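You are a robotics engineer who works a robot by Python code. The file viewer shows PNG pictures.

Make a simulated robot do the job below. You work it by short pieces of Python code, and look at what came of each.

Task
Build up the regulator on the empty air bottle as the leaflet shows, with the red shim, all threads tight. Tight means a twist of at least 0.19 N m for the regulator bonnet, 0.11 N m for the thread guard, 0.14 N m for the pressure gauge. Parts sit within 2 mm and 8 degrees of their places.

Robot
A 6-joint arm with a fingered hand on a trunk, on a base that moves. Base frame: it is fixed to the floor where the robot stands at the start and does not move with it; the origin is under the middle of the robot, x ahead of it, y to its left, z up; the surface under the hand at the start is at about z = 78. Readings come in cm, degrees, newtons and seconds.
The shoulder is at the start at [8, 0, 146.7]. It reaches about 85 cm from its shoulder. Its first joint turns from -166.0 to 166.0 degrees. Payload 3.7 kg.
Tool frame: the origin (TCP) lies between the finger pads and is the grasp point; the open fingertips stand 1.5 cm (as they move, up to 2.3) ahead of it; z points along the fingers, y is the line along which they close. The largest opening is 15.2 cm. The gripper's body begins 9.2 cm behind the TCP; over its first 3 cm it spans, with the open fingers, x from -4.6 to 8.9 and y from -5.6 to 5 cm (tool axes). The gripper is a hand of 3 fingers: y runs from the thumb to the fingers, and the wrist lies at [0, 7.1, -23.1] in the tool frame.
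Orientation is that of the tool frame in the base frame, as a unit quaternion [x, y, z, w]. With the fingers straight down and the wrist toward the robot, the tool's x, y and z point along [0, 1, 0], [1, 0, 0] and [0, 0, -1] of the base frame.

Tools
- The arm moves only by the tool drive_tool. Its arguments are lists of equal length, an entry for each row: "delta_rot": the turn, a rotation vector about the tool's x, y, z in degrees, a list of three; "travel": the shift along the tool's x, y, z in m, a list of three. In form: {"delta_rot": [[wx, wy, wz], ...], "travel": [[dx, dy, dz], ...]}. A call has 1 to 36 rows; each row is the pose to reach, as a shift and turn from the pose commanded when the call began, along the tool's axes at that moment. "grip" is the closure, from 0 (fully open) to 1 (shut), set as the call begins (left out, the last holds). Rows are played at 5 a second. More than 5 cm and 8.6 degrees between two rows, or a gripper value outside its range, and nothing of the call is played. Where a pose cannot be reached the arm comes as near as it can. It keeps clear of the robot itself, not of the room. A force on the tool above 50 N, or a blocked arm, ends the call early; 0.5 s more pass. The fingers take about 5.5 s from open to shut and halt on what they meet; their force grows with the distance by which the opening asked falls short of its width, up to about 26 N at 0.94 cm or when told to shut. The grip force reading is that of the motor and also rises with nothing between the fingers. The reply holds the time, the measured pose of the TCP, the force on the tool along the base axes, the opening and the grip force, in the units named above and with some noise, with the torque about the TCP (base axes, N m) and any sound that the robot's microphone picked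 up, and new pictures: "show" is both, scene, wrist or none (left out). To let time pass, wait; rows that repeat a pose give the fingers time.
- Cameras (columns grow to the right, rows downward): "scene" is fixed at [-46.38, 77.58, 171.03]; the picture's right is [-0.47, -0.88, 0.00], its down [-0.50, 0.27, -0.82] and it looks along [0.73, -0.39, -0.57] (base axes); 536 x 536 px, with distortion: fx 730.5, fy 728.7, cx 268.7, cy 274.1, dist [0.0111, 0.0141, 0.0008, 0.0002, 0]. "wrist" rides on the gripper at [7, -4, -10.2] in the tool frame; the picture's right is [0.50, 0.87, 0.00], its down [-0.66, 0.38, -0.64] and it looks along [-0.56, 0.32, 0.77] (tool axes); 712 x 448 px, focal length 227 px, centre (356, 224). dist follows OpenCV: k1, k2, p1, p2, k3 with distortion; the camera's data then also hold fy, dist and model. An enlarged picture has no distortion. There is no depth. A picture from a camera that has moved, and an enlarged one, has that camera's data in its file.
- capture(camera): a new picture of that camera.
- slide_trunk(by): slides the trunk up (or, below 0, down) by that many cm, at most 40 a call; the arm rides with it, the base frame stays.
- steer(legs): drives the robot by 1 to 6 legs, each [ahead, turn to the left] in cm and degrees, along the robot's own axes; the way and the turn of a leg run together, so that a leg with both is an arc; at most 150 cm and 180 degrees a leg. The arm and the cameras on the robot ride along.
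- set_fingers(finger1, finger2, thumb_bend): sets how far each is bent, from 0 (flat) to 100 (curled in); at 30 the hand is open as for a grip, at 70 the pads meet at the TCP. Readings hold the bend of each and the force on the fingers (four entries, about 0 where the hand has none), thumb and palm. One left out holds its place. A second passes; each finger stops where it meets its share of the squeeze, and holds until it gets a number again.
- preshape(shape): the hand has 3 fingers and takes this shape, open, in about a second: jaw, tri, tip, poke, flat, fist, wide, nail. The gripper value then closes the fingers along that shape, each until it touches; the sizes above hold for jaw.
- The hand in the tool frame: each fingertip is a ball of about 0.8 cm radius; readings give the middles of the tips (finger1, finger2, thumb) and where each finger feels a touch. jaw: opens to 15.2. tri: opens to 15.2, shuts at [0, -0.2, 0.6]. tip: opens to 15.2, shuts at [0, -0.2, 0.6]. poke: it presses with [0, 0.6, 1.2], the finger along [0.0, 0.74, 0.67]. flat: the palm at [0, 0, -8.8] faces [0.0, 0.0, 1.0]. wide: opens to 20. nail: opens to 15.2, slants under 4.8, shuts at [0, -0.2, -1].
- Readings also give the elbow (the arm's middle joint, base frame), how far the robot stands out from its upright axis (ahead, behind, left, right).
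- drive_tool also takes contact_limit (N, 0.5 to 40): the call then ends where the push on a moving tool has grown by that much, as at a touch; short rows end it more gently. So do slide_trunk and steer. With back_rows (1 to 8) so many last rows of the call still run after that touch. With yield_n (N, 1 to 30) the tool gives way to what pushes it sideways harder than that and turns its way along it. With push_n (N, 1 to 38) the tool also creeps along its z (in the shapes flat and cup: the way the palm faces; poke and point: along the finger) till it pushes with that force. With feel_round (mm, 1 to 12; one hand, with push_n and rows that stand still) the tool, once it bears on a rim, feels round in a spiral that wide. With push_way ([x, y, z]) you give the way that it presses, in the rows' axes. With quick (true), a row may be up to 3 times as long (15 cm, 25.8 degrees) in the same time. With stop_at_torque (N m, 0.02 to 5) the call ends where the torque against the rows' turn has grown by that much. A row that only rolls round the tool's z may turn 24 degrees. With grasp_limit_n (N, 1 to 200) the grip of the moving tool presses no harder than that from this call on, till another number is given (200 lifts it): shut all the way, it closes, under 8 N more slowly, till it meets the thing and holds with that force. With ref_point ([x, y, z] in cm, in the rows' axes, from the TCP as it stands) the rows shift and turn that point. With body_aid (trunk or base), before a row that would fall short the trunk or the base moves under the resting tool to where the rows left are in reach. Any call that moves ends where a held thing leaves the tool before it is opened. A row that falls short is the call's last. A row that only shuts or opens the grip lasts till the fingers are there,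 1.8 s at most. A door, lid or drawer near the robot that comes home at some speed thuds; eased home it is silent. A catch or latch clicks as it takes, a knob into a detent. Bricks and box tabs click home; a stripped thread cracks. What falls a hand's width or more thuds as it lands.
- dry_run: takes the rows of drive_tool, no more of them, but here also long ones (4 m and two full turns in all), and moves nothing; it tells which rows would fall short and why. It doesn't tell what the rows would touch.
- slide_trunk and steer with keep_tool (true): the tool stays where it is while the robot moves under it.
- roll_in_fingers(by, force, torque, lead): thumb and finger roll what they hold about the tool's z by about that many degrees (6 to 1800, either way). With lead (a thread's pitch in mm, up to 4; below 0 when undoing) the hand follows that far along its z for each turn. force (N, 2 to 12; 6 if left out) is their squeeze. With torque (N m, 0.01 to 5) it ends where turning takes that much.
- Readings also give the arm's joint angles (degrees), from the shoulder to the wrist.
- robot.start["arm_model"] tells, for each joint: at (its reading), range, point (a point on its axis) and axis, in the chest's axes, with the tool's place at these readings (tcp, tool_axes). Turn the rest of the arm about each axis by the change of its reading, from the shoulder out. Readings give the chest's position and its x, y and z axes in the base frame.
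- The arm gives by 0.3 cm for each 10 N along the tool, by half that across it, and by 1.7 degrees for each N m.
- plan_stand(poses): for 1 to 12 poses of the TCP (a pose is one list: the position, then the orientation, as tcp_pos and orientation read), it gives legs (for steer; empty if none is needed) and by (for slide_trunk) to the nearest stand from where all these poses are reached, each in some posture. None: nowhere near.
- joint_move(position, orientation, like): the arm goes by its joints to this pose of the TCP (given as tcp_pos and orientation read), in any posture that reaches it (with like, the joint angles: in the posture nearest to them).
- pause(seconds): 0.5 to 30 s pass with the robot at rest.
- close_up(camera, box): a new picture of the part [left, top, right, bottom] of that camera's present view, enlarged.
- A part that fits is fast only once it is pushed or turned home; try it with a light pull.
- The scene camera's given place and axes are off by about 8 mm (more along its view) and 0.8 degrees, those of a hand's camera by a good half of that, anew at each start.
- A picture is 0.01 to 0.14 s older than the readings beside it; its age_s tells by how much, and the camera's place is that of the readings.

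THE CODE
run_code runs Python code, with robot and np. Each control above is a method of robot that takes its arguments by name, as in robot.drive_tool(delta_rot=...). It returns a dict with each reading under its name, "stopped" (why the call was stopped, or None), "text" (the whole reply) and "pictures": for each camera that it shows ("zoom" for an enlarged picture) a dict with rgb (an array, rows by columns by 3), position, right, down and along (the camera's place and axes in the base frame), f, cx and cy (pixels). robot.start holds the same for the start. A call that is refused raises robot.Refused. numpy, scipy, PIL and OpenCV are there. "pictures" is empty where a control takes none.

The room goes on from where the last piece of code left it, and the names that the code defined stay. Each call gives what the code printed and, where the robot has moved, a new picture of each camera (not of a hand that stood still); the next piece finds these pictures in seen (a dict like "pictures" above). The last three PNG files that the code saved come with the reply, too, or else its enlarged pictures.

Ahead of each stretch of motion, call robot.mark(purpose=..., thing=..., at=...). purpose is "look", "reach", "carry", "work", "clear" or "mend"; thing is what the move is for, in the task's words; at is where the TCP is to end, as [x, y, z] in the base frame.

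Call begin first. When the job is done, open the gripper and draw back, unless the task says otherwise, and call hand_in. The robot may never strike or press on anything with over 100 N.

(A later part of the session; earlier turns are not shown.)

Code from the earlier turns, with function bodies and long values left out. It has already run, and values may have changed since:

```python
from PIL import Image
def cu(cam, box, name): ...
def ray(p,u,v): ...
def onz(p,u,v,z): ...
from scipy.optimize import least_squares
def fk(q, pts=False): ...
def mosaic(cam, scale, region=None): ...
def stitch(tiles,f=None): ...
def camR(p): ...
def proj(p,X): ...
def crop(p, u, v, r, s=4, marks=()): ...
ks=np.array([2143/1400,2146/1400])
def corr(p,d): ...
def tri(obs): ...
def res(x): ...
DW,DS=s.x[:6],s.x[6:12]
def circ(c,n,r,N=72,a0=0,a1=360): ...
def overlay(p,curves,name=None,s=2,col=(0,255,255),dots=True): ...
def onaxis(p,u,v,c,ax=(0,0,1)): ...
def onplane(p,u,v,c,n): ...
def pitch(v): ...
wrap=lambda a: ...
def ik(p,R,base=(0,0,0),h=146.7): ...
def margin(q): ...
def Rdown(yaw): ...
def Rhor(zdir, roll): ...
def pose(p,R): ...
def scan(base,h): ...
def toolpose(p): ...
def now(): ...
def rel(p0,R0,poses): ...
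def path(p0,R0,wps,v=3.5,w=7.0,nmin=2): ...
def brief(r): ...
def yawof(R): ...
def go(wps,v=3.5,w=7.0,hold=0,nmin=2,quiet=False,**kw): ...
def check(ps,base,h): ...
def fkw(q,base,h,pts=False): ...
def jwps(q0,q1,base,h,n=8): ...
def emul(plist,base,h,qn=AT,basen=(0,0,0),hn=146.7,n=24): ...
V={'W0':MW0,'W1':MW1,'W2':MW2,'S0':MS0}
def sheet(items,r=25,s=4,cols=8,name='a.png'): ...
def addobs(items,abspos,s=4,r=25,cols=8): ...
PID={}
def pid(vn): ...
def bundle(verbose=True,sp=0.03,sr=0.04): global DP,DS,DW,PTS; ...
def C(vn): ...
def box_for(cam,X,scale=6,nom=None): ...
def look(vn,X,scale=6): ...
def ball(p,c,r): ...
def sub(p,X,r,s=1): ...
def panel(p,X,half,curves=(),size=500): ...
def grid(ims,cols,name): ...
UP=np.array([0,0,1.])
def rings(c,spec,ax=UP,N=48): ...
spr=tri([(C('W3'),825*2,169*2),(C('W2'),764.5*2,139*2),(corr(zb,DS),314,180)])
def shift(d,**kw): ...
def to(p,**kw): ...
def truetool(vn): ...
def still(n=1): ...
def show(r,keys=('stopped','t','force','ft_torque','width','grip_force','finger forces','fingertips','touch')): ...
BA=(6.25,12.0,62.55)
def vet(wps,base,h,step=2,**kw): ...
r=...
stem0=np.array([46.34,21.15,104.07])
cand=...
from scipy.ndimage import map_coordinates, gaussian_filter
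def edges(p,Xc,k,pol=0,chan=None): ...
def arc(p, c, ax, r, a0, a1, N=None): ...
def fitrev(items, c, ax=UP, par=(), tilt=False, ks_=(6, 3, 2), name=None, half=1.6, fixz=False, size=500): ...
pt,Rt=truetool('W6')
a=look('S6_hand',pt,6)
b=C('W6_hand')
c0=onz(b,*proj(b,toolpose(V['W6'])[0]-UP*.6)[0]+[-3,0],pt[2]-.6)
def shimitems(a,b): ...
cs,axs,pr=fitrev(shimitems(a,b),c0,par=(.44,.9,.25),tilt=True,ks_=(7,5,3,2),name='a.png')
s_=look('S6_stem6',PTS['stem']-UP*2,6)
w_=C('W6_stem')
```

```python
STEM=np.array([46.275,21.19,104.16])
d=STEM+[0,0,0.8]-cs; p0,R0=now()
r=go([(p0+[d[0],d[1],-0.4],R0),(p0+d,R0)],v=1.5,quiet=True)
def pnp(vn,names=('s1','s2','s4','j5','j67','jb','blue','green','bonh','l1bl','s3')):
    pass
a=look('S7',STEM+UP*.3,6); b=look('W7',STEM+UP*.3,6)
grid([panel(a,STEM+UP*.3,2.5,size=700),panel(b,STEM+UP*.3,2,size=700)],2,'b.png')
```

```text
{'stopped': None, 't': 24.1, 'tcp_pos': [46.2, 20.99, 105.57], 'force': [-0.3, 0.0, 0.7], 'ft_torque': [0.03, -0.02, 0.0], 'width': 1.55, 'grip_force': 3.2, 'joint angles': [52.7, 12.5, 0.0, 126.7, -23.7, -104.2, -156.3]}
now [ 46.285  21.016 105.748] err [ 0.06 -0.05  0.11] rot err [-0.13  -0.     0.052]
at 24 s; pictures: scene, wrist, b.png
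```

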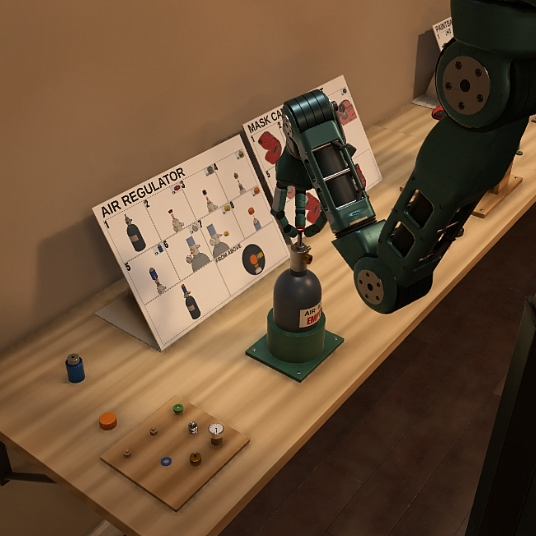

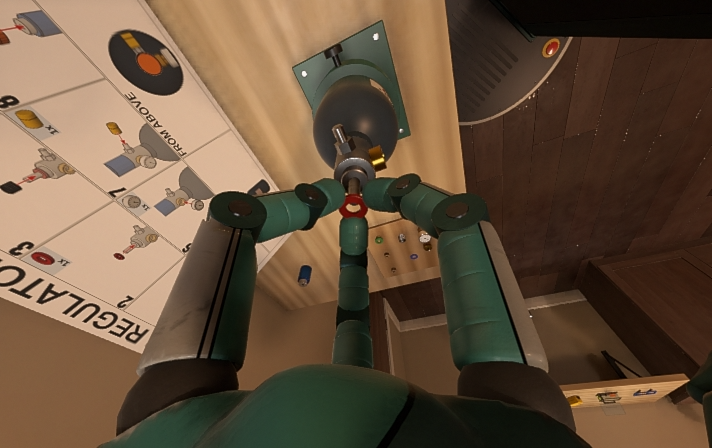

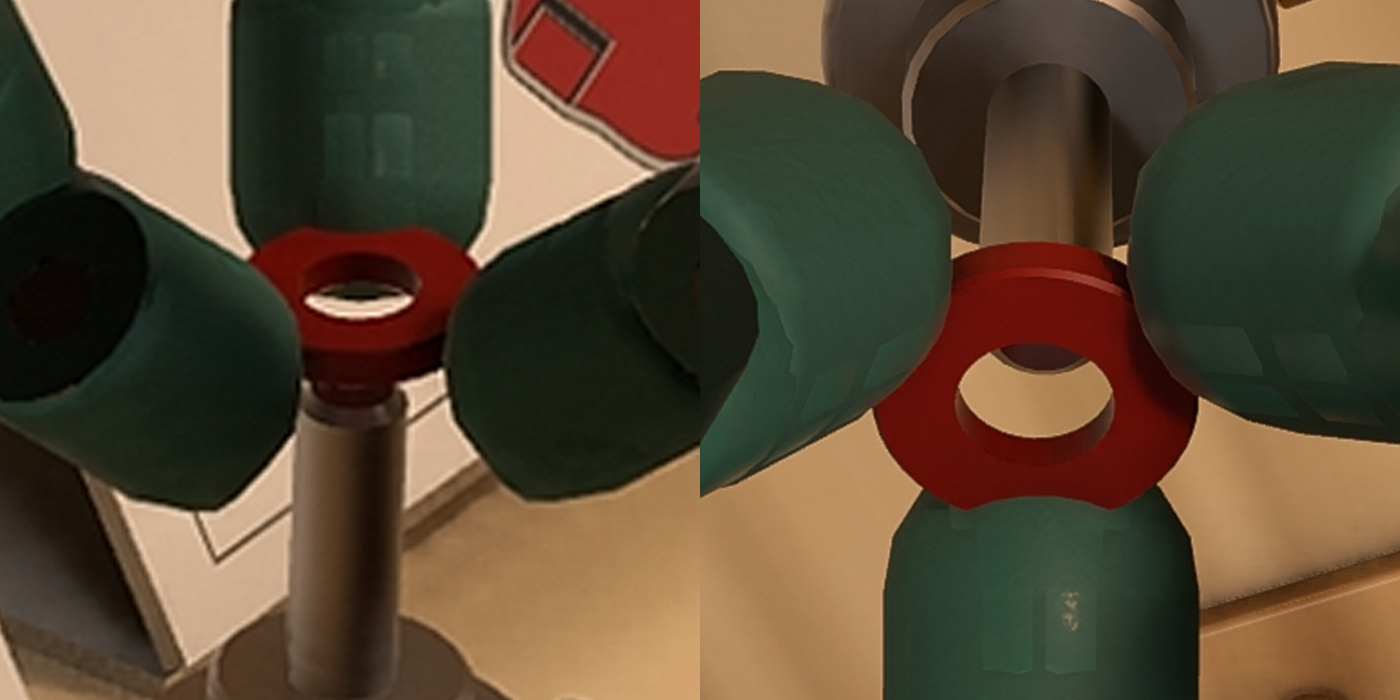

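```python
V['W7_m']=stitch(mosaic('wrist',4,[0,0,534,336]))
cs,axs,pr=fitrev(shimitems(a,b),tri([(a,*proj(a,STEM+UP*.85)[0]),(b,*(proj(C('W6_hand'),cs)[0]-[V['W6_hand']['cx']-b['cx'],V['W6_hand']['cy']-b['cy']]))]),par=(.44,.88,.3),tilt=True,ks_=(7,5,3,2),name='a.png')
st,_,_=fitrev([(a,lambda q:(-.3,-1.5,q[0]),'side',1),(a,lambda q:(-.3,-1.5,q[0]),'side',-1),(b,lambda q:(-.7,-2.2,q[0]),'side',1),(b,lambda q:(-.7,-2.2,q[0]),'side',-1),(b,lambda q:(-.1,q[0]),150,210)],STEM,par=(.4,),name='b.png',ks_=(9,5,2))
print(cs-st)
```

```text
centre [ 46.357  21.24  104.972] axis [ 0.007 -0.006  1.   ] par [0.454 0.879 0.35 ] med res 0.25
centre [ 46.314  21.157 104.278] axis [-0. -0.  1.] par [0.404] med res 0.06
[0.043 0.083 0.693]
at 24 s; pictures: a.png, b.png
```

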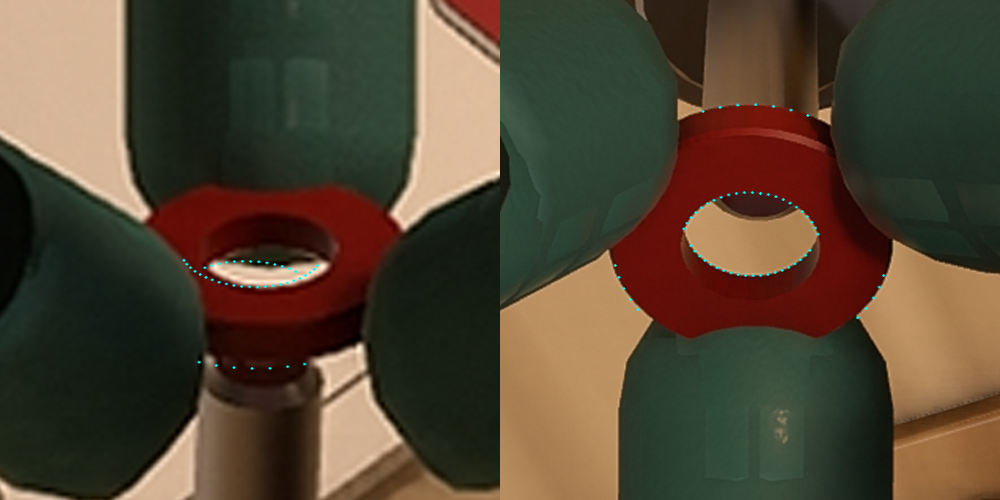

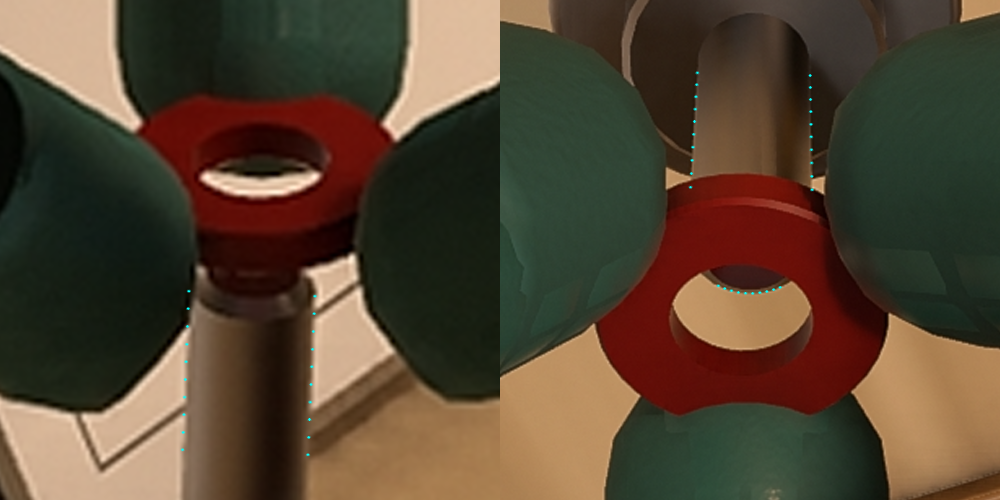

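```python
def rows_world(ds):
    p0,R0=now(); return dict(delta_rot=[[0,0,0]]*len(ds),travel=[(R0.T@np.array(d,float)/100).tolist() for d in ds])
c=np.array([-0.04,0.08,0])
r=robot.drive_tool(**rows_world([c-UP*z for z in (0.1,0.3,0.5,0.7,1.0,1.4,1.8,2.2,2.5,2.7,2.85)]),contact_limit=3); show(r)
a=look('S8',STEM-UP*1.5,6); b=look('W8',STEM-UP*1.5,6)
grid([panel(a,STEM-UP*1.5,2.5,size=700),panel(b,STEM-UP*1.5,2,size=700)],2,'b.png'); print(now()[0])
```

```text
t: 26.8
tcp_pos: [46.35, 21.18, 102.8]
force: [0.3, 0.3, 0.8]
ft_torque: [-0.01, 0.01, 0.0]
width: 1.58
grip_force: 3.1
bend: [67.0, 67.0, 66.0]
finger forces: [2.2, 4.6, 0.0, 0.0, 3.4, 0.1]
fingertips: [[1.25, 0.74, 0.62], [-1.31, 0.8, 0.61], [0.01, -1.46, 0.45]]
touch: [[0.67, 0.5, 0.59], [-0.78, 0.4, 0.72], [-0.13, -0.88, 0.6]]
joint angles: [52.5, 9.4, 0.0, 123.7, -23.3, -98.5, -153.6]
joints allow a turn about the tool's z of: [40.0, -20.0]
[ 46.308  21.227 102.948]
at 27 s; pictures: scene, wrist, b.png
```

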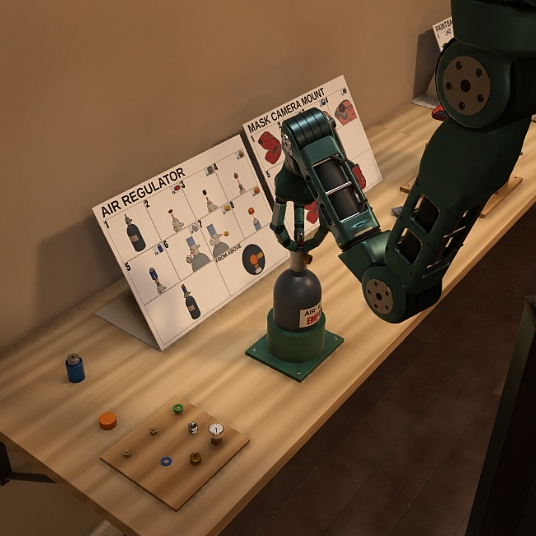

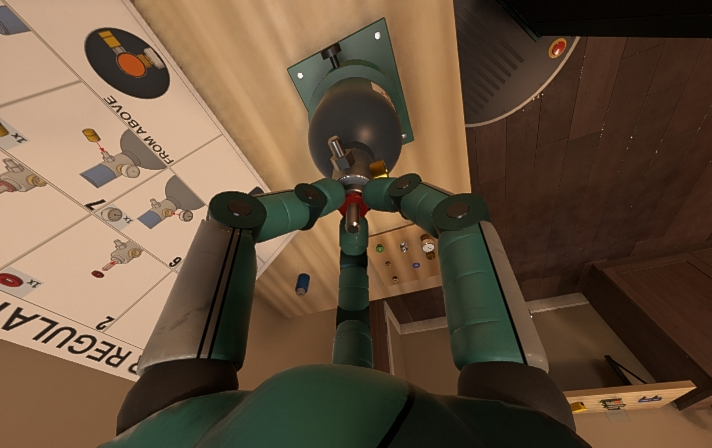

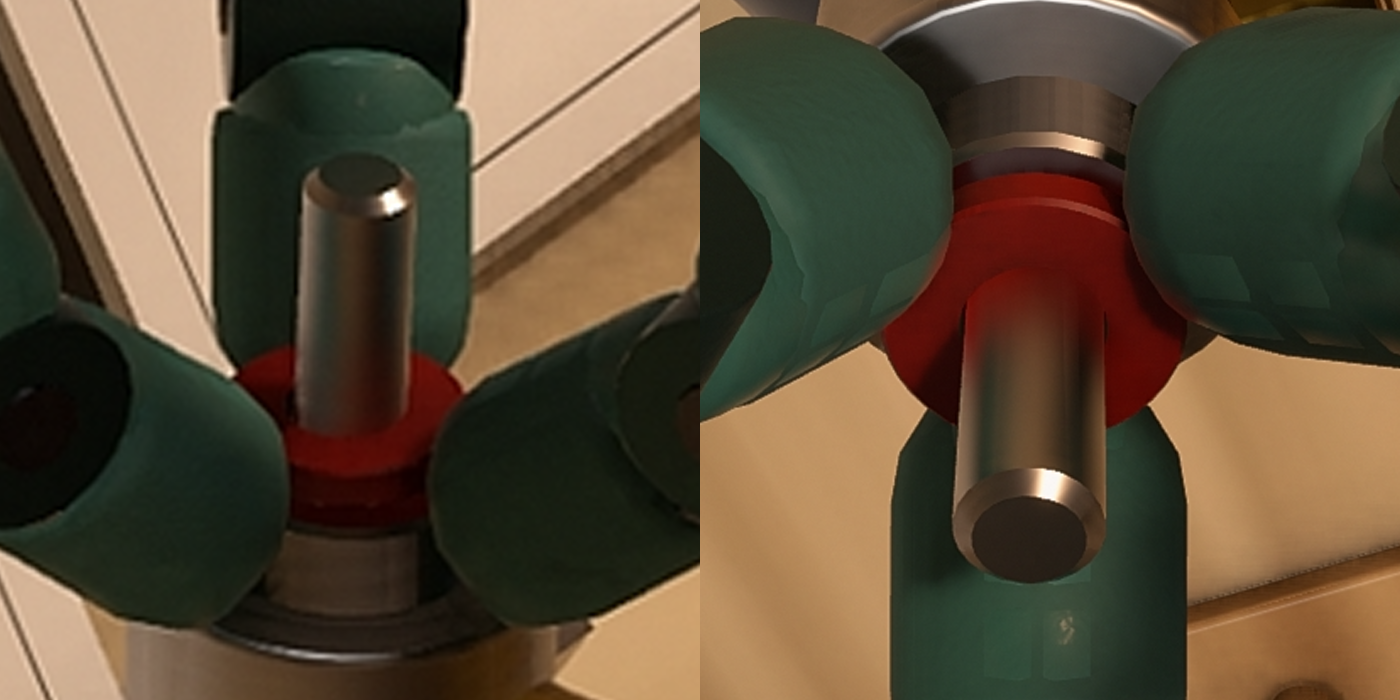

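```python
look('S8_spr',spr,6)
def spritems(ws,s): return [(w,lambda q:(0,q[0]),100,260) for w in ws]+[(s,lambda q:(0,q[0]),110,250),(s,lambda q:(-.1,-1.1,q[0]),'side',1),(s,lambda q:(-.1,-1.1,q[0]),'side',-1)]
spr2,_,_=fitrev(spritems([C('W3'),C('W4')],C('S8_spr')),spr+[0.02,-.07,0],par=(.79,),name='a.png',ks_=(4,3,2))
wps=[((46.3,21.2,107),Rdown(152)),((43.5,31,106.5),Rdown(153)),((37.5,42.5,96),Rdown(138)),((spr2[0],spr2[1],87),Rdown(117)),((spr2[0],spr2[1],83.3),Rdown(110))]
vet(wps,BA,143.6)
```

```text
centre [34.864 47.488 79.847] axis [0. 0. 1.] par [0.784] med res 0.65
[ 46.3  21.2 104.5] (array([  52.,   11.,    0.,  126.,  -24., -102., -155.]), np.float64(12.8))
[ 45.9  22.7 107. ] (array([  50.,   14.,    0.,  128.,  -26., -108., -155.]), np.float64(6.9))
[ 43.6  30.7 106.5] (array([  34.,   15.,    0.,  127.,  -35., -112., -146.]), np.float64(3.5))
[ 41.1  36.1 103.8] (array([  23.,   14.,    0.,  120.,  -42., -113., -132.]), np.float64(2.0))
[38.5 40.7 98.4] (array([  14.,   12.,    0.,  109.,  -44., -112., -113.]), np.float64(3.1))
[36.3 44.9 93. ] (array([   7.,   15.,    0.,   93.,  -42., -113.,  -91.]), np.float64(2.2))
[34.9 47.5 86.8] (array([   5.,   20.,    0.,   72.,  -36., -111.,  -66.]), np.float64(4.2))
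[34.9 47.5 83.3] (array([   5.,   22.,    0.,   60.,  -32., -106.,  -55.]), np.float64(8.6))
[34.9 47.5 83.3] (array([   5.,   22.,    0.,   60.,  -32., -106.,  -55.]), np.float64(8.6))
15 every row is in reach
fingertips at the last pose, as now bent (base frame): [[33.4, 47.8, 82.5], [35.8, 48.7, 82.5], [35.4, 46.1, 82.6]]
at 27 s; pictures: scene, wrist, a.png
```

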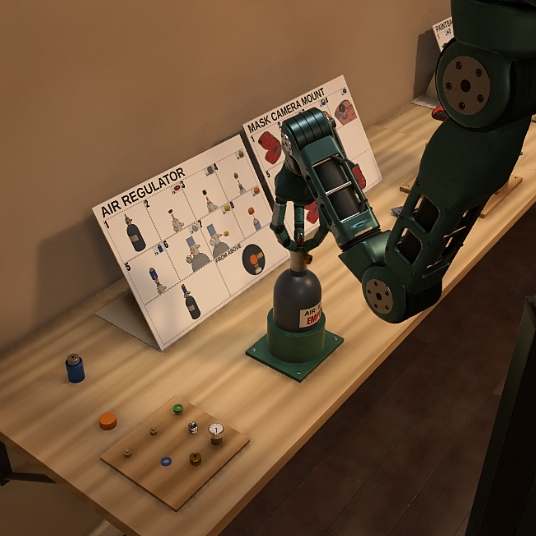

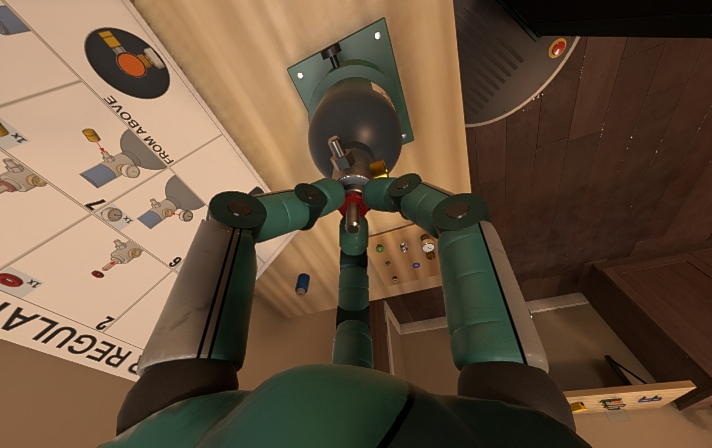

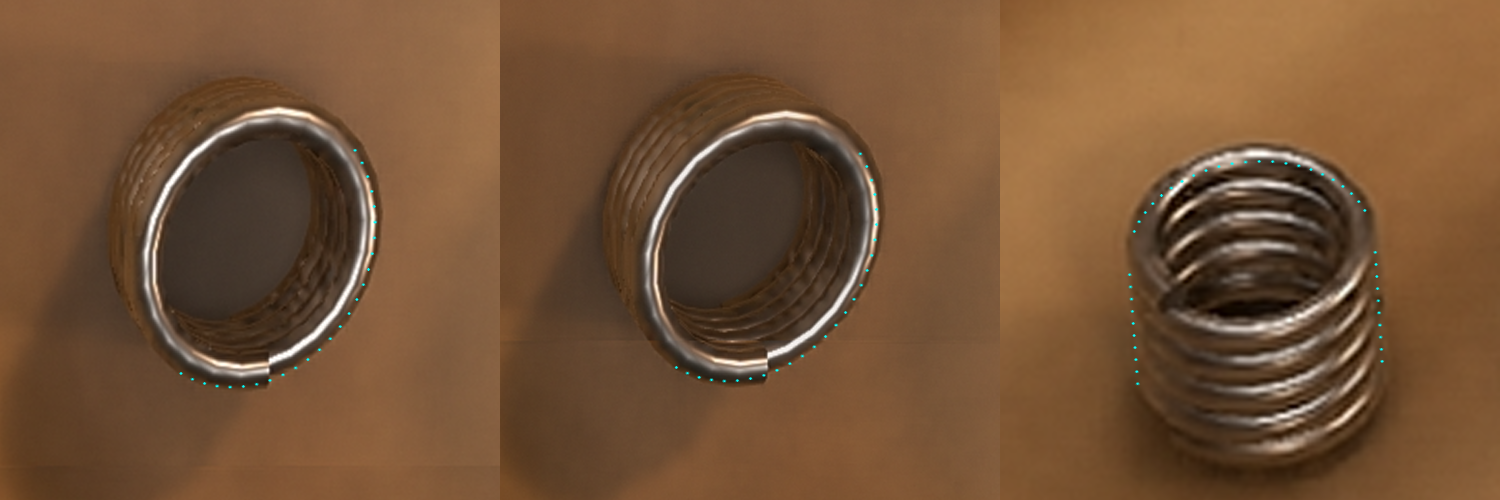

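```python
SPR=np.array([34.86,47.45,80.05])
robot.mark(purpose='clear',thing='red shim',at=[46.3,21.2,107])
r=robot.drive_tool(**still(1),grip=0.81); brief(r)
robot.mark(purpose='reach',thing='spring',at=[34.86,47.45,80.45])
wps=[((46.3,21.2,106.8),Rdown(153)),((43.5,31,106.3),Rdown(156)),((37.5,42.5,96),Rdown(142)),((SPR[0],SPR[1],87),Rdown(119)),((SPR[0],SPR[1],83.3),Rdown(110))]
r=go(wps,quiet=True); show(r)
V['W9']=stitch(mosaic('wrist',4,[0,0,712,336]))
a=look('S9',SPR+UP*2,6); b=look('S9_st',STEM-UP*1.5,6)
grid([panel(a,SPR+UP*2,6),panel(b,STEM-UP*1.5,2.5),panel(C('W9'),SPR,3,rings(SPR,[(0,.78),(-1.35,.78)]))],3,'a.png')
def lm(vn,names,r=40,s=4,cols=4,name='b.png'):
    global cand
    cand=[(vn,n,*proj(C(vn),PTS[n])[0]) for n in names]; sheet(cand,r=r,s=s,cols=cols,name=name)
lm('W9',('bonh','green','blue','gauge','pin','peg','s1','s2'))
```

```text
{'stopped': None, 't': 27.9, 'tcp_pos': [46.25, 21.12, 102.68], 'force': [0.8, 0.4, -0.9], 'ft_torque': [0.0, 0.01, 0.02], 'width': 2.9, 'grip_force': 0.0, 'joint angles': [52.5, 9.3, 0.0, 123.6, -23.3, -98.4, -153.5]}
{'stopped': None, 't': 31.5, 'tcp_pos': [34.76, 47.41, 83.24], 'force': [1.1, 0.8, 0.2], 'ft_torque': [0.0, 0.0, 0.0], 'width': 2.94, 'grip_force': 0.0, 'joint angles': [5.3, 22.4, 0.0, 59.6, -32.3, -106.3, -55.1]}
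now [34.982 47.527 83.278] err [ 0.122  0.077 -0.022] rot err [-0.066 -0.166 -0.198]
t: 31.5
tcp_pos: [34.76, 47.41, 83.24]
force: [1.1, 0.8, 0.2]
ft_torque: [0.0, 0.0, 0.0]
width: 2.94
grip_force: 0.0
bend: [63.0, 62.0, 62.0]
finger forces: [0.1, 0.1, 0.0, 0.1, 0.0, 0.0]
fingertips: [[1.88, 1.1, 0.66], [-1.98, 1.12, 0.55], [-0.01, -2.22, 0.53]]
joint angles: [5.3, 22.4, 0.0, 59.6, -32.3, -106.3, -55.1]
joints allow a turn about the tool's z of: [40.0, -110.0]
at 32 s; pictures: scene, wrist, a.png, b.png
```

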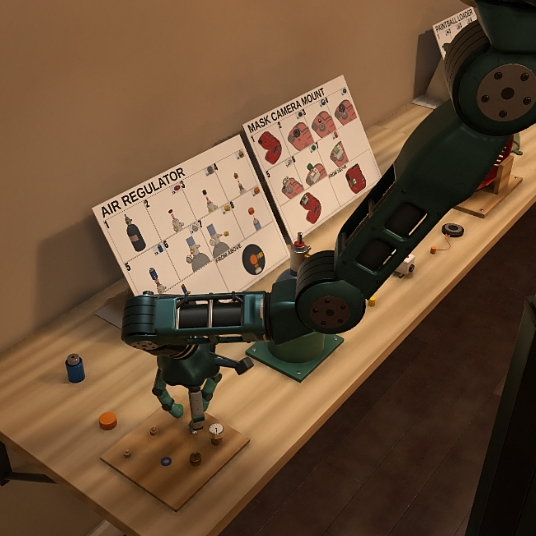

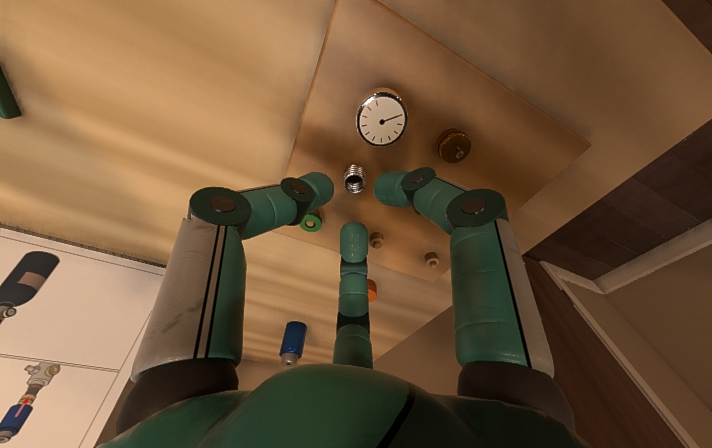

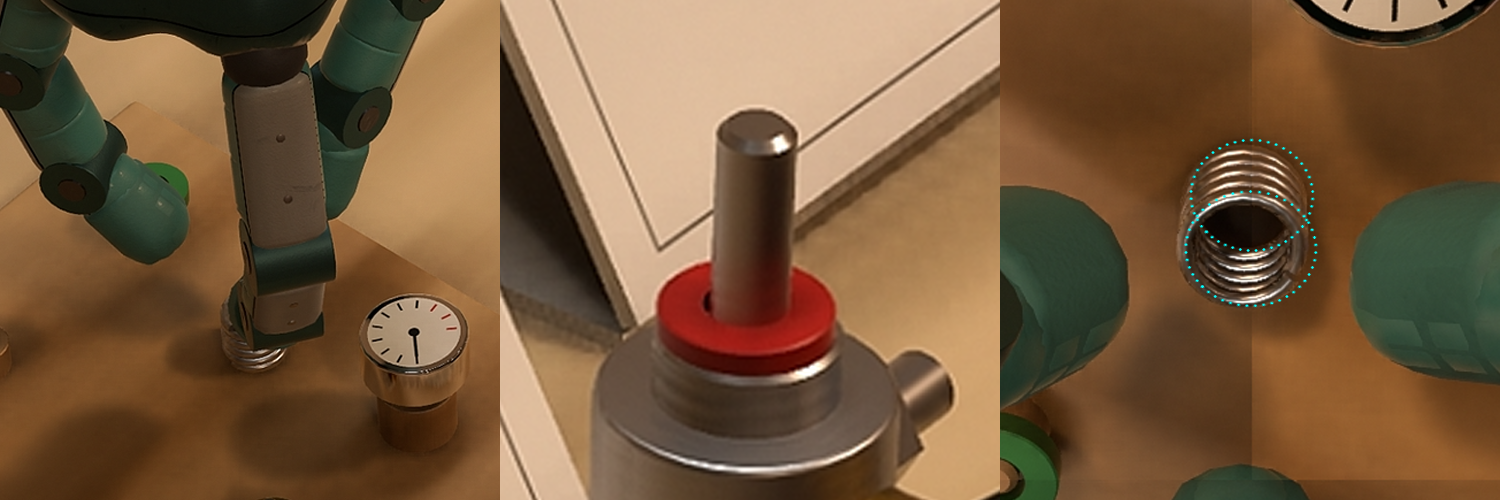

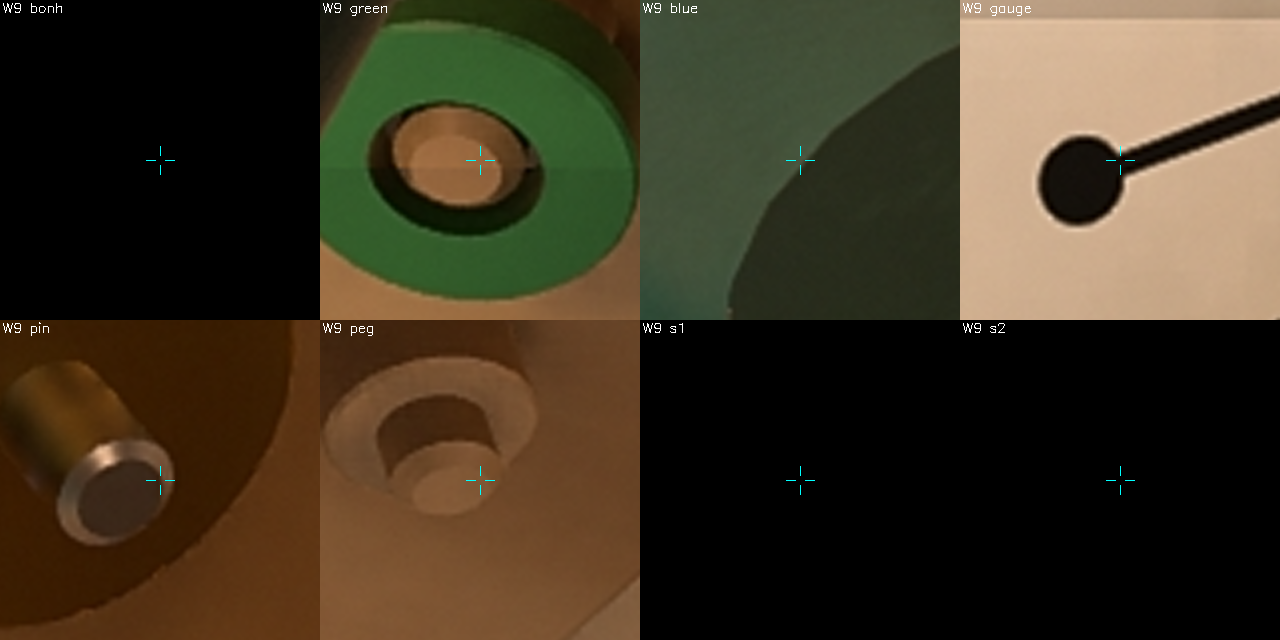

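```python
addobs(cand,[None,(456,168),None,(1081,180),(118,499),(451,490),None,None],r=40,cols=4)
bundle(False,sp=0.07,sr=0.1)
pt,Rt=truetool('W9'); print(pt,Rt[:,2],{k:PTS[k] for k in ('gauge','pin','green','red','stem')})
look('S9_spr',SPR,6)
u,v=proj(corr(V['W9'],DW),SPR)[0]
sp9=sub(C('W9'),SPR,80,4); Image.fromarray(overlay(sp9,rings(SPR,[(0,.79),(-1.35,.79)]),s=1)).save('a.png')
```

```text
cost 22.12805531677605 
DW [ 0.188  0.18   0.018 -0.081 -0.435 -0.064] +- [0.046 0.181 0.215 0.072 0.08  0.088] 
DS [-0.028  0.289  0.373 -0.21   0.534 -0.409] +- [0.182 0.275 0.238 0.079 0.081 0.067]
[34.895 47.547 83.294] [ 0.002 -0.002 -1.   ] {'gauge': array([30.893, 44.935, 81.789]), 'pin': array([28.597, 49.706, 80.688]), 'green': array([39.95 , 47.997, 79.902]), 'red': array([37.436, 53.451, 79.764]), 'stem': array([ 46.278,  21.17 , 104.188])}
at 32 s; pictures: a.png
```

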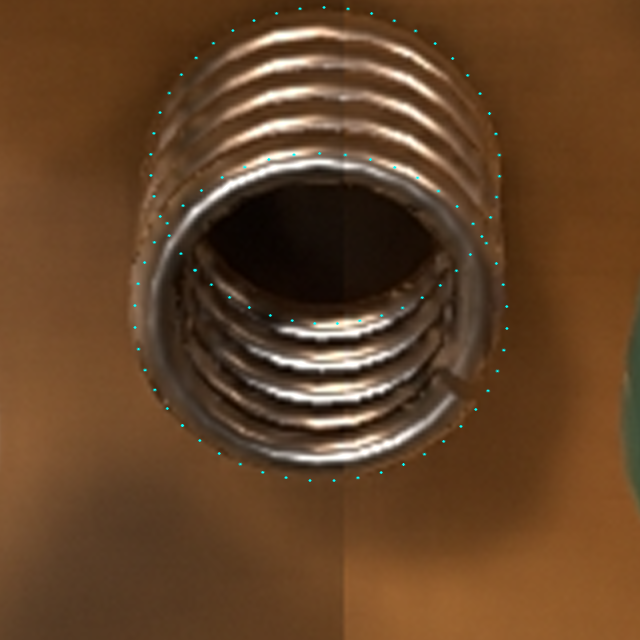

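```python
SPR=np.array([34.88,47.43,80.05])
d=np.array([SPR[0],SPR[1],80.48])-pt; print(d)
r=robot.drive_tool(**rows_world([[d[0],d[1],d[2]*f] for f in (.15,.35,.55,.75,.9,1)]),contact_limit=4); brief(r)
r=robot.drive_tool(**still(1),grip=1,grasp_limit_n=3); show(r)
a=look('S10',SPR,6); b=look('W10',SPR,6)
grid([panel(a,SPR,3.5,size=700),panel(b,SPR,2,size=700)],2,'b.png'); print(now()[0])
```

```text
[-0.015 -0.117 -2.814]
{'stopped': None, 't': 33.2, 'tcp_pos': [34.87, 47.39, 80.46], 'force': [-0.1, -0.1, 0.2], 'ft_torque': [-0.02, -0.02, -0.01], 'width': 2.94, 'grip_force': 0.0, 'joint angles': [5.3, 24.4, 0.0, 50.1, -31.4, -99.7, -51.1]}
t: 34.5
tcp_pos: [34.85, 47.36, 80.42]
force: [-0.1, -0.3, 0.1]
mean force: [-0.11, -0.19, 0.27]
ft_torque: [0.01, 0.01, 0.0]
width: 1.41
grip_force: 2.9
bend: [66.0, 67.0, 66.0]
finger forces: [2.6, 2.8, 0.1, 0.0, 2.4, 0.1]
fingertips: [[1.25, 0.8, 0.68], [-1.17, 0.64, 0.6], [0.03, -1.49, 0.55]]
touch: [[0.69, 0.53, 0.62], [-0.57, 0.45, 0.63], [0.09, -0.79, 0.63]]
joint angles: [5.3, 24.3, 0.0, 50.1, -31.4, -99.7, -51.1]
joints allow a turn about the tool's z of: [230.0, -110.0]
[34.937 47.347 80.512]
at 35 s; pictures: scene, wrist, b.png
```

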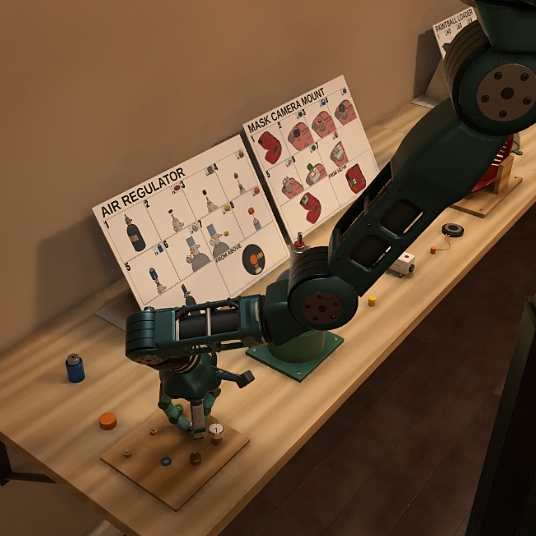

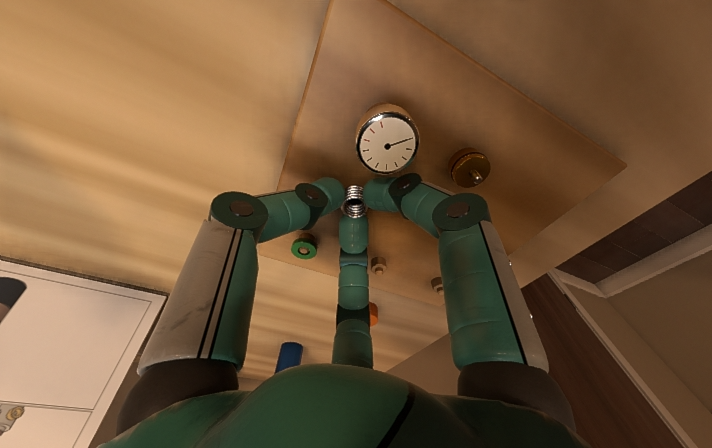

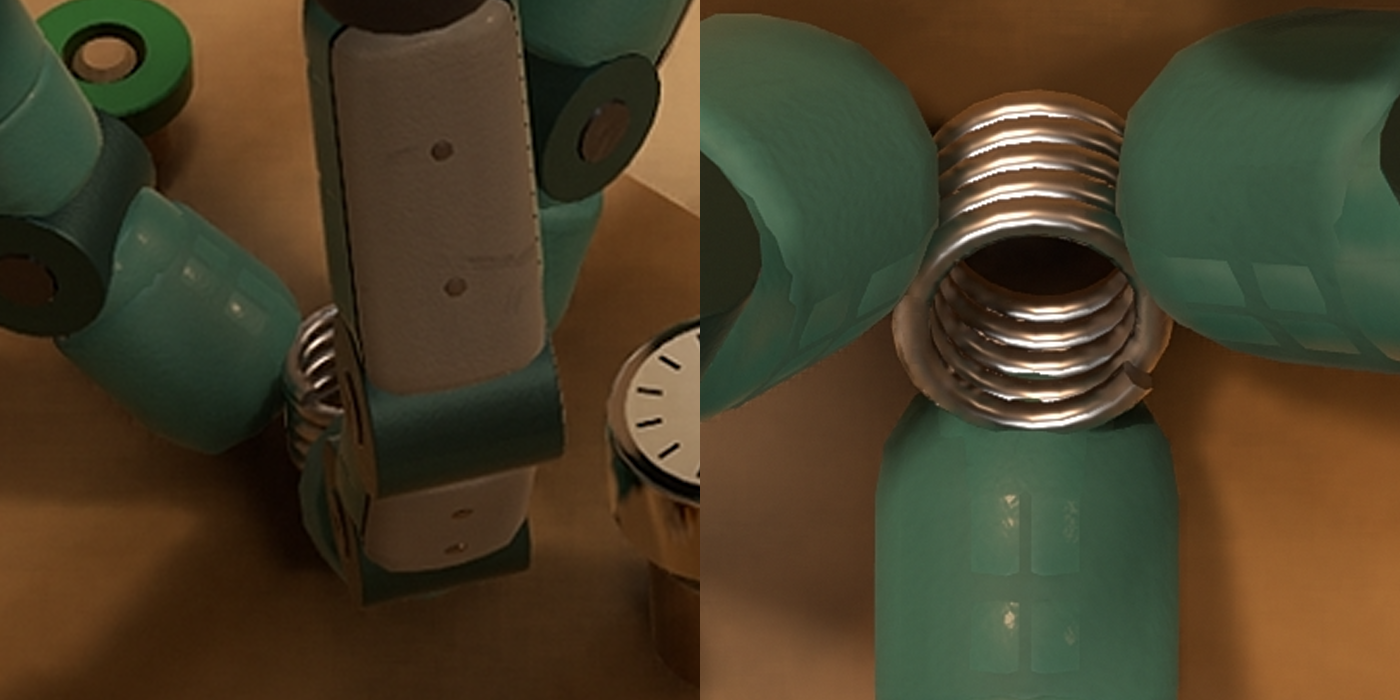

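```python
STEM=np.array([46.28,21.18,104.18])
robot.mark(purpose='carry',thing='spring',at=[46.28,21.18,104.0])
p0,R0=now()
wps=[((p0[0],p0[1],84),Rdown(110)),((35.2,47,87.5),Rdown(120)),((37.5,42.5,96),Rdown(142)),((43.3,31,106.8),Rdown(157)),((46.1,22.3,107.5),Rdown(152)),((STEM[0],STEM[1],106.6),Rdown(150))]
r=go(wps,v=3,quiet=True); show(r)
a=look('S11',STEM+UP*.8,6); b=look('W11',STEM+UP*.5,6)
grid([panel(a,STEM+UP*.6,2.5,size=700),panel(b,STEM+UP*.3,2,size=700)],2,'b.png')
```

```text
{'stopped': None, 't': 38.7, 'tcp_pos': [46.17, 21.03, 106.46], 'force': [-0.6, 0.1, -0.2], 'ft_torque': [0.01, -0.02, 0.0], 'width': 1.49, 'grip_force': 3.6, 'joint angles': [52.3, 13.6, 0.0, 127.8, -25.7, -107.1, -154.9]}
now [ 46.082  21.236 106.535] err [-0.198  0.056 -0.065] rot err [ 0.178  0.01  -0.146]
t: 38.7
tcp_pos: [46.17, 21.03, 106.46]
force: [-0.6, 0.1, -0.2]
ft_torque: [0.01, -0.02, 0.0]
width: 1.49
grip_force: 3.6
bend: [66.0, 68.0, 66.0]
finger forces: [2.8, 2.7, 0.1, 0.0, 1.9, 0.0]
fingertips: [[1.39, 0.88, 0.66], [-1.18, 0.71, 0.46], [0.03, -1.49, 0.55]]
touch: [[0.83, 0.55, 0.62], [-0.52, 0.5, 0.59], [0.24, -0.81, 0.57]]
joint angles: [52.3, 13.6, 0.0, 127.8, -25.7, -107.1, -154.9]
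joints allow a turn about the tool's z of: [20.0, -20.0]
at 39 s; pictures: scene, wrist, b.png
```

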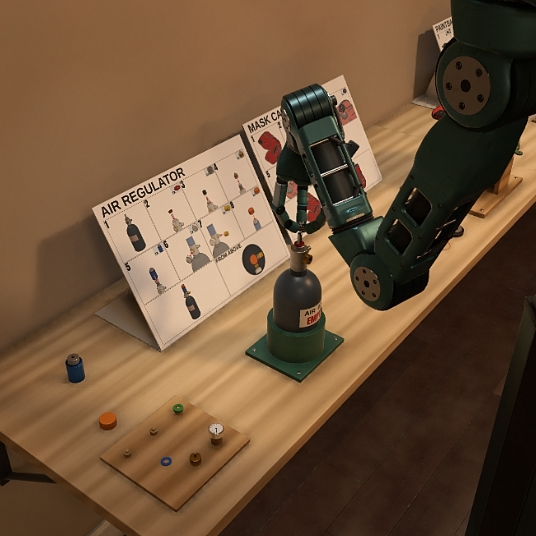

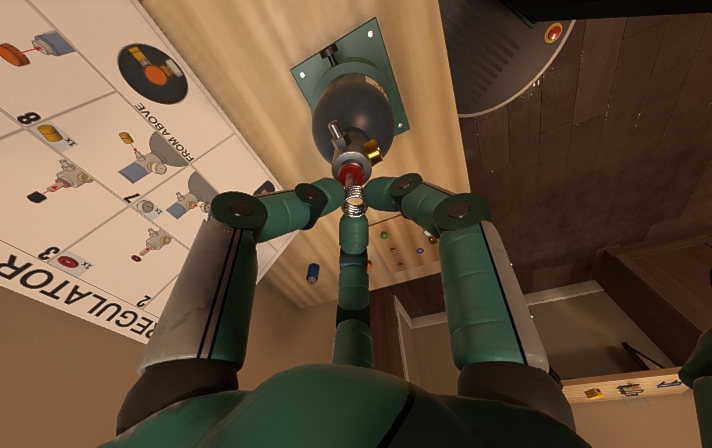

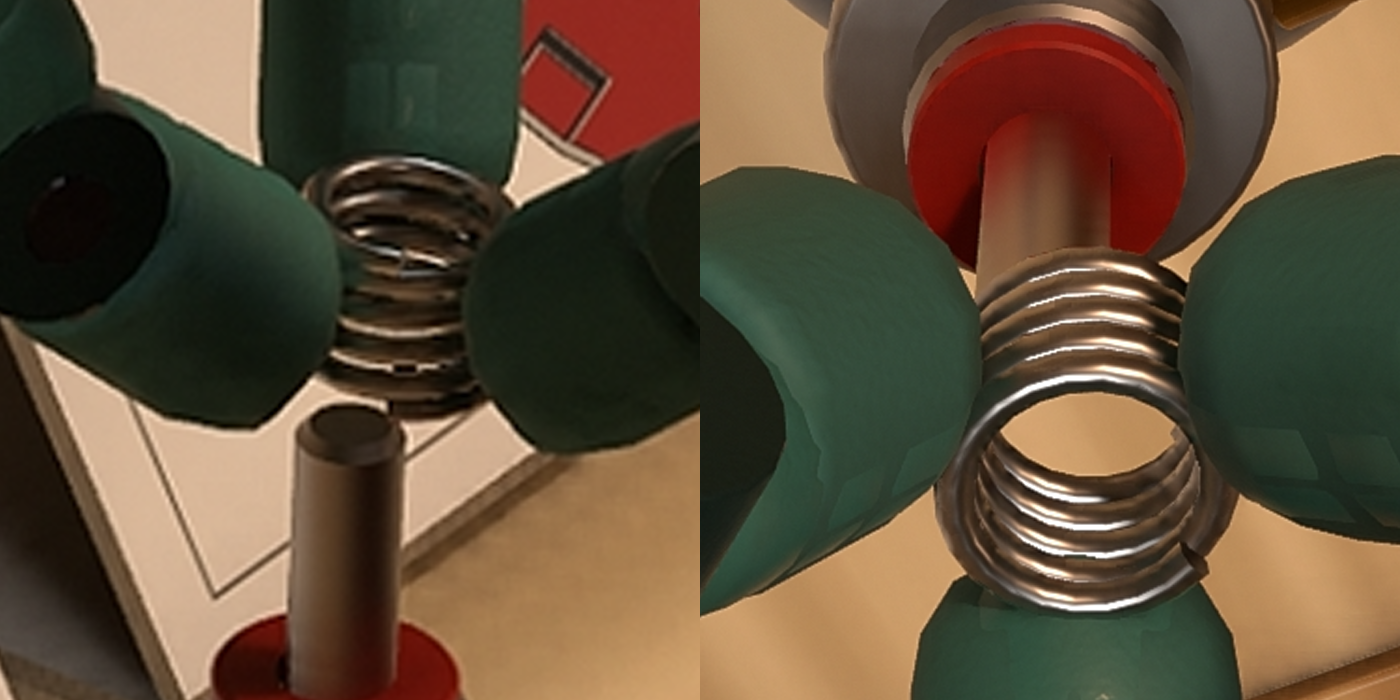

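```python
def latfix(a,b,X,oa,ob,ax=UP):
    # offsets (cm, to the picture's right) of the part from the target in two views -> correction
    A=[]
    for p in (a,b):
        n=np.cross(np.array(X)-p['position'],ax); n/=np.linalg.norm(n); A.append(n*np.sign(n@p['right']))
    return -np.linalg.solve(np.array(A+[ax]),[oa,ob,0])
c=latfix(a,b,STEM,0.385,0.29); print(c)
r=robot.drive_tool(**rows_world([c*.5-UP*.05]+[c-UP*z for z in (0.15,0.35,0.65,1.0,1.4,1.8)]),contact_limit=3); show(r)
a=look('S12',STEM,6); b=look('W12',STEM-UP*.5,6)
grid([panel(a,STEM-UP*.5,2.5,rings(STEM,[(-1.2,.79)]),size=700),panel(b,STEM-UP*.5,2,size=700)],2,'b.png')
```

```text
[ 0.304  0.266 -0.   ]
t: 40.6
tcp_pos: [46.53, 21.41, 104.7]
force: [-0.2, -0.2, 0.4]
ft_torque: [-0.01, 0.01, 0.04]
width: 1.48
grip_force: 2.5
bend: [66.0, 68.0, 66.0]
finger forces: [2.8, 2.3, 0.1, 0.1, 1.9, 0.0]
fingertips: [[1.39, 0.88, 0.66], [-1.15, 0.65, 0.64], [0.03, -1.49, 0.55]]
touch: [[0.76, 0.51, 0.63], [-0.55, 0.53, 0.58], [0.23, -0.83, 0.61]]
joint angles: [51.9, 12.1, 0.0, 125.0, -25.4, -103.3, -152.8]
joints allow a turn about the tool's z of: [30.0, -20.0]
at 41 s; pictures: scene, wrist, b.png
```

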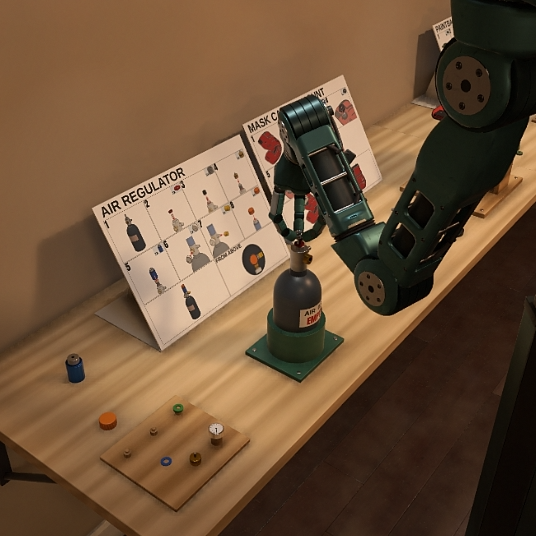

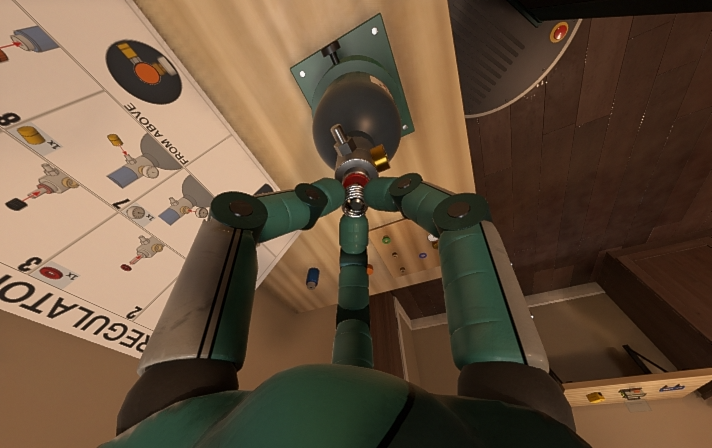

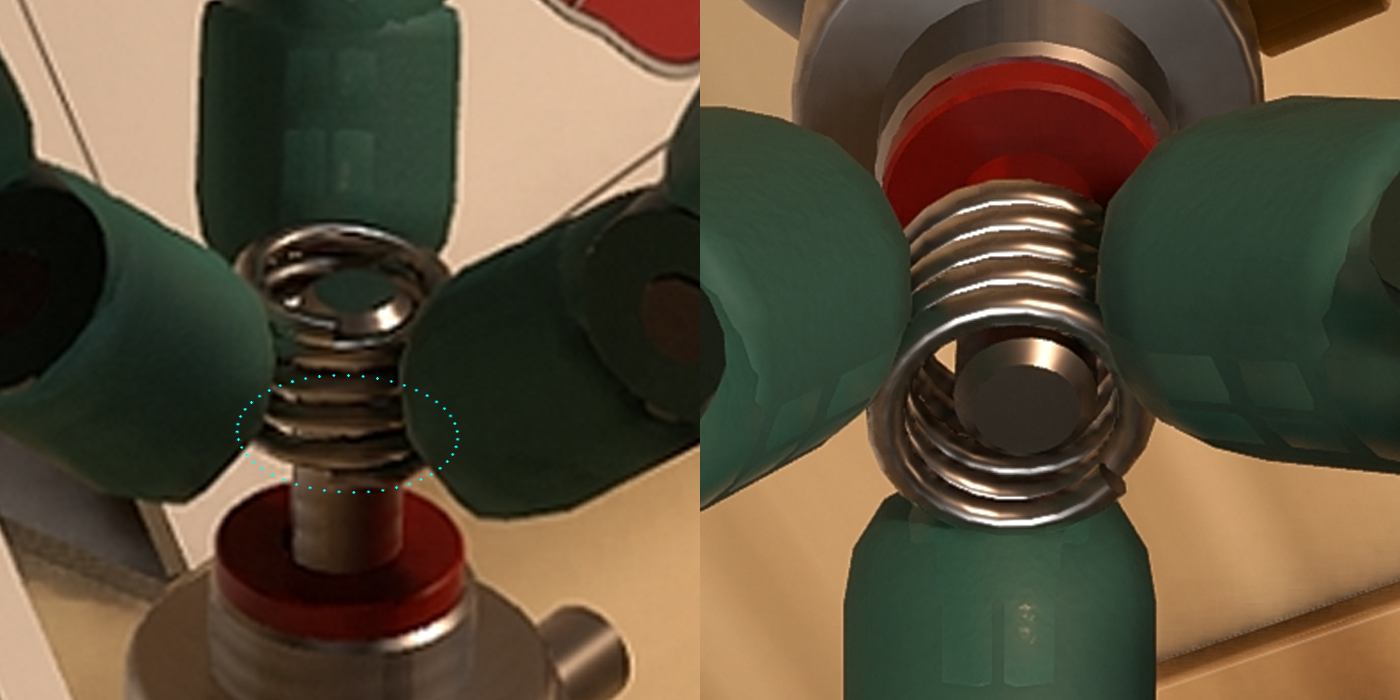

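```python
c=latfix(a,b,STEM,-0.05,-0.075); print(c)
r=robot.drive_tool(**rows_world([c-UP*z for z in (0.25,0.5,0.7,0.82,0.9)]),contact_limit=2); show(r)
a=look('S13',STEM,6); b=look('W13',STEM-UP*.5,6)
grid([panel(a,STEM-UP*1,2.5,rings(STEM,[(-2.1,.79)]),size=700),panel(b,STEM-UP*1,2,size=700)],2,'b.png')
```

```text
[-0.075 -0.013 -0.   ]
t: 42.1
tcp_pos: [46.49, 21.24, 103.92]
force: [0.2, -0.7, -0.1]
ft_torque: [-0.01, -0.03, -0.02]
width: 1.54
grip_force: 2.9
bend: [66.0, 68.0, 66.0]
finger forces: [3.0, 2.1, 0.0, 0.0, 2.0, 0.0]
fingertips: [[1.39, 0.88, 0.66], [-1.2, 0.63, 0.4], [0.03, -1.49, 0.55]]
touch: [[0.79, 0.48, 0.65], [-0.51, 0.47, 0.51], [0.19, -0.81, 0.63]]
joint angles: [51.9, 11.0, 0.0, 124.3, -25.3, -101.7, -152.0]
joints allow a turn about the tool's z of: [30.0, -20.0]
at 42 s; pictures: scene, wrist, b.png
```

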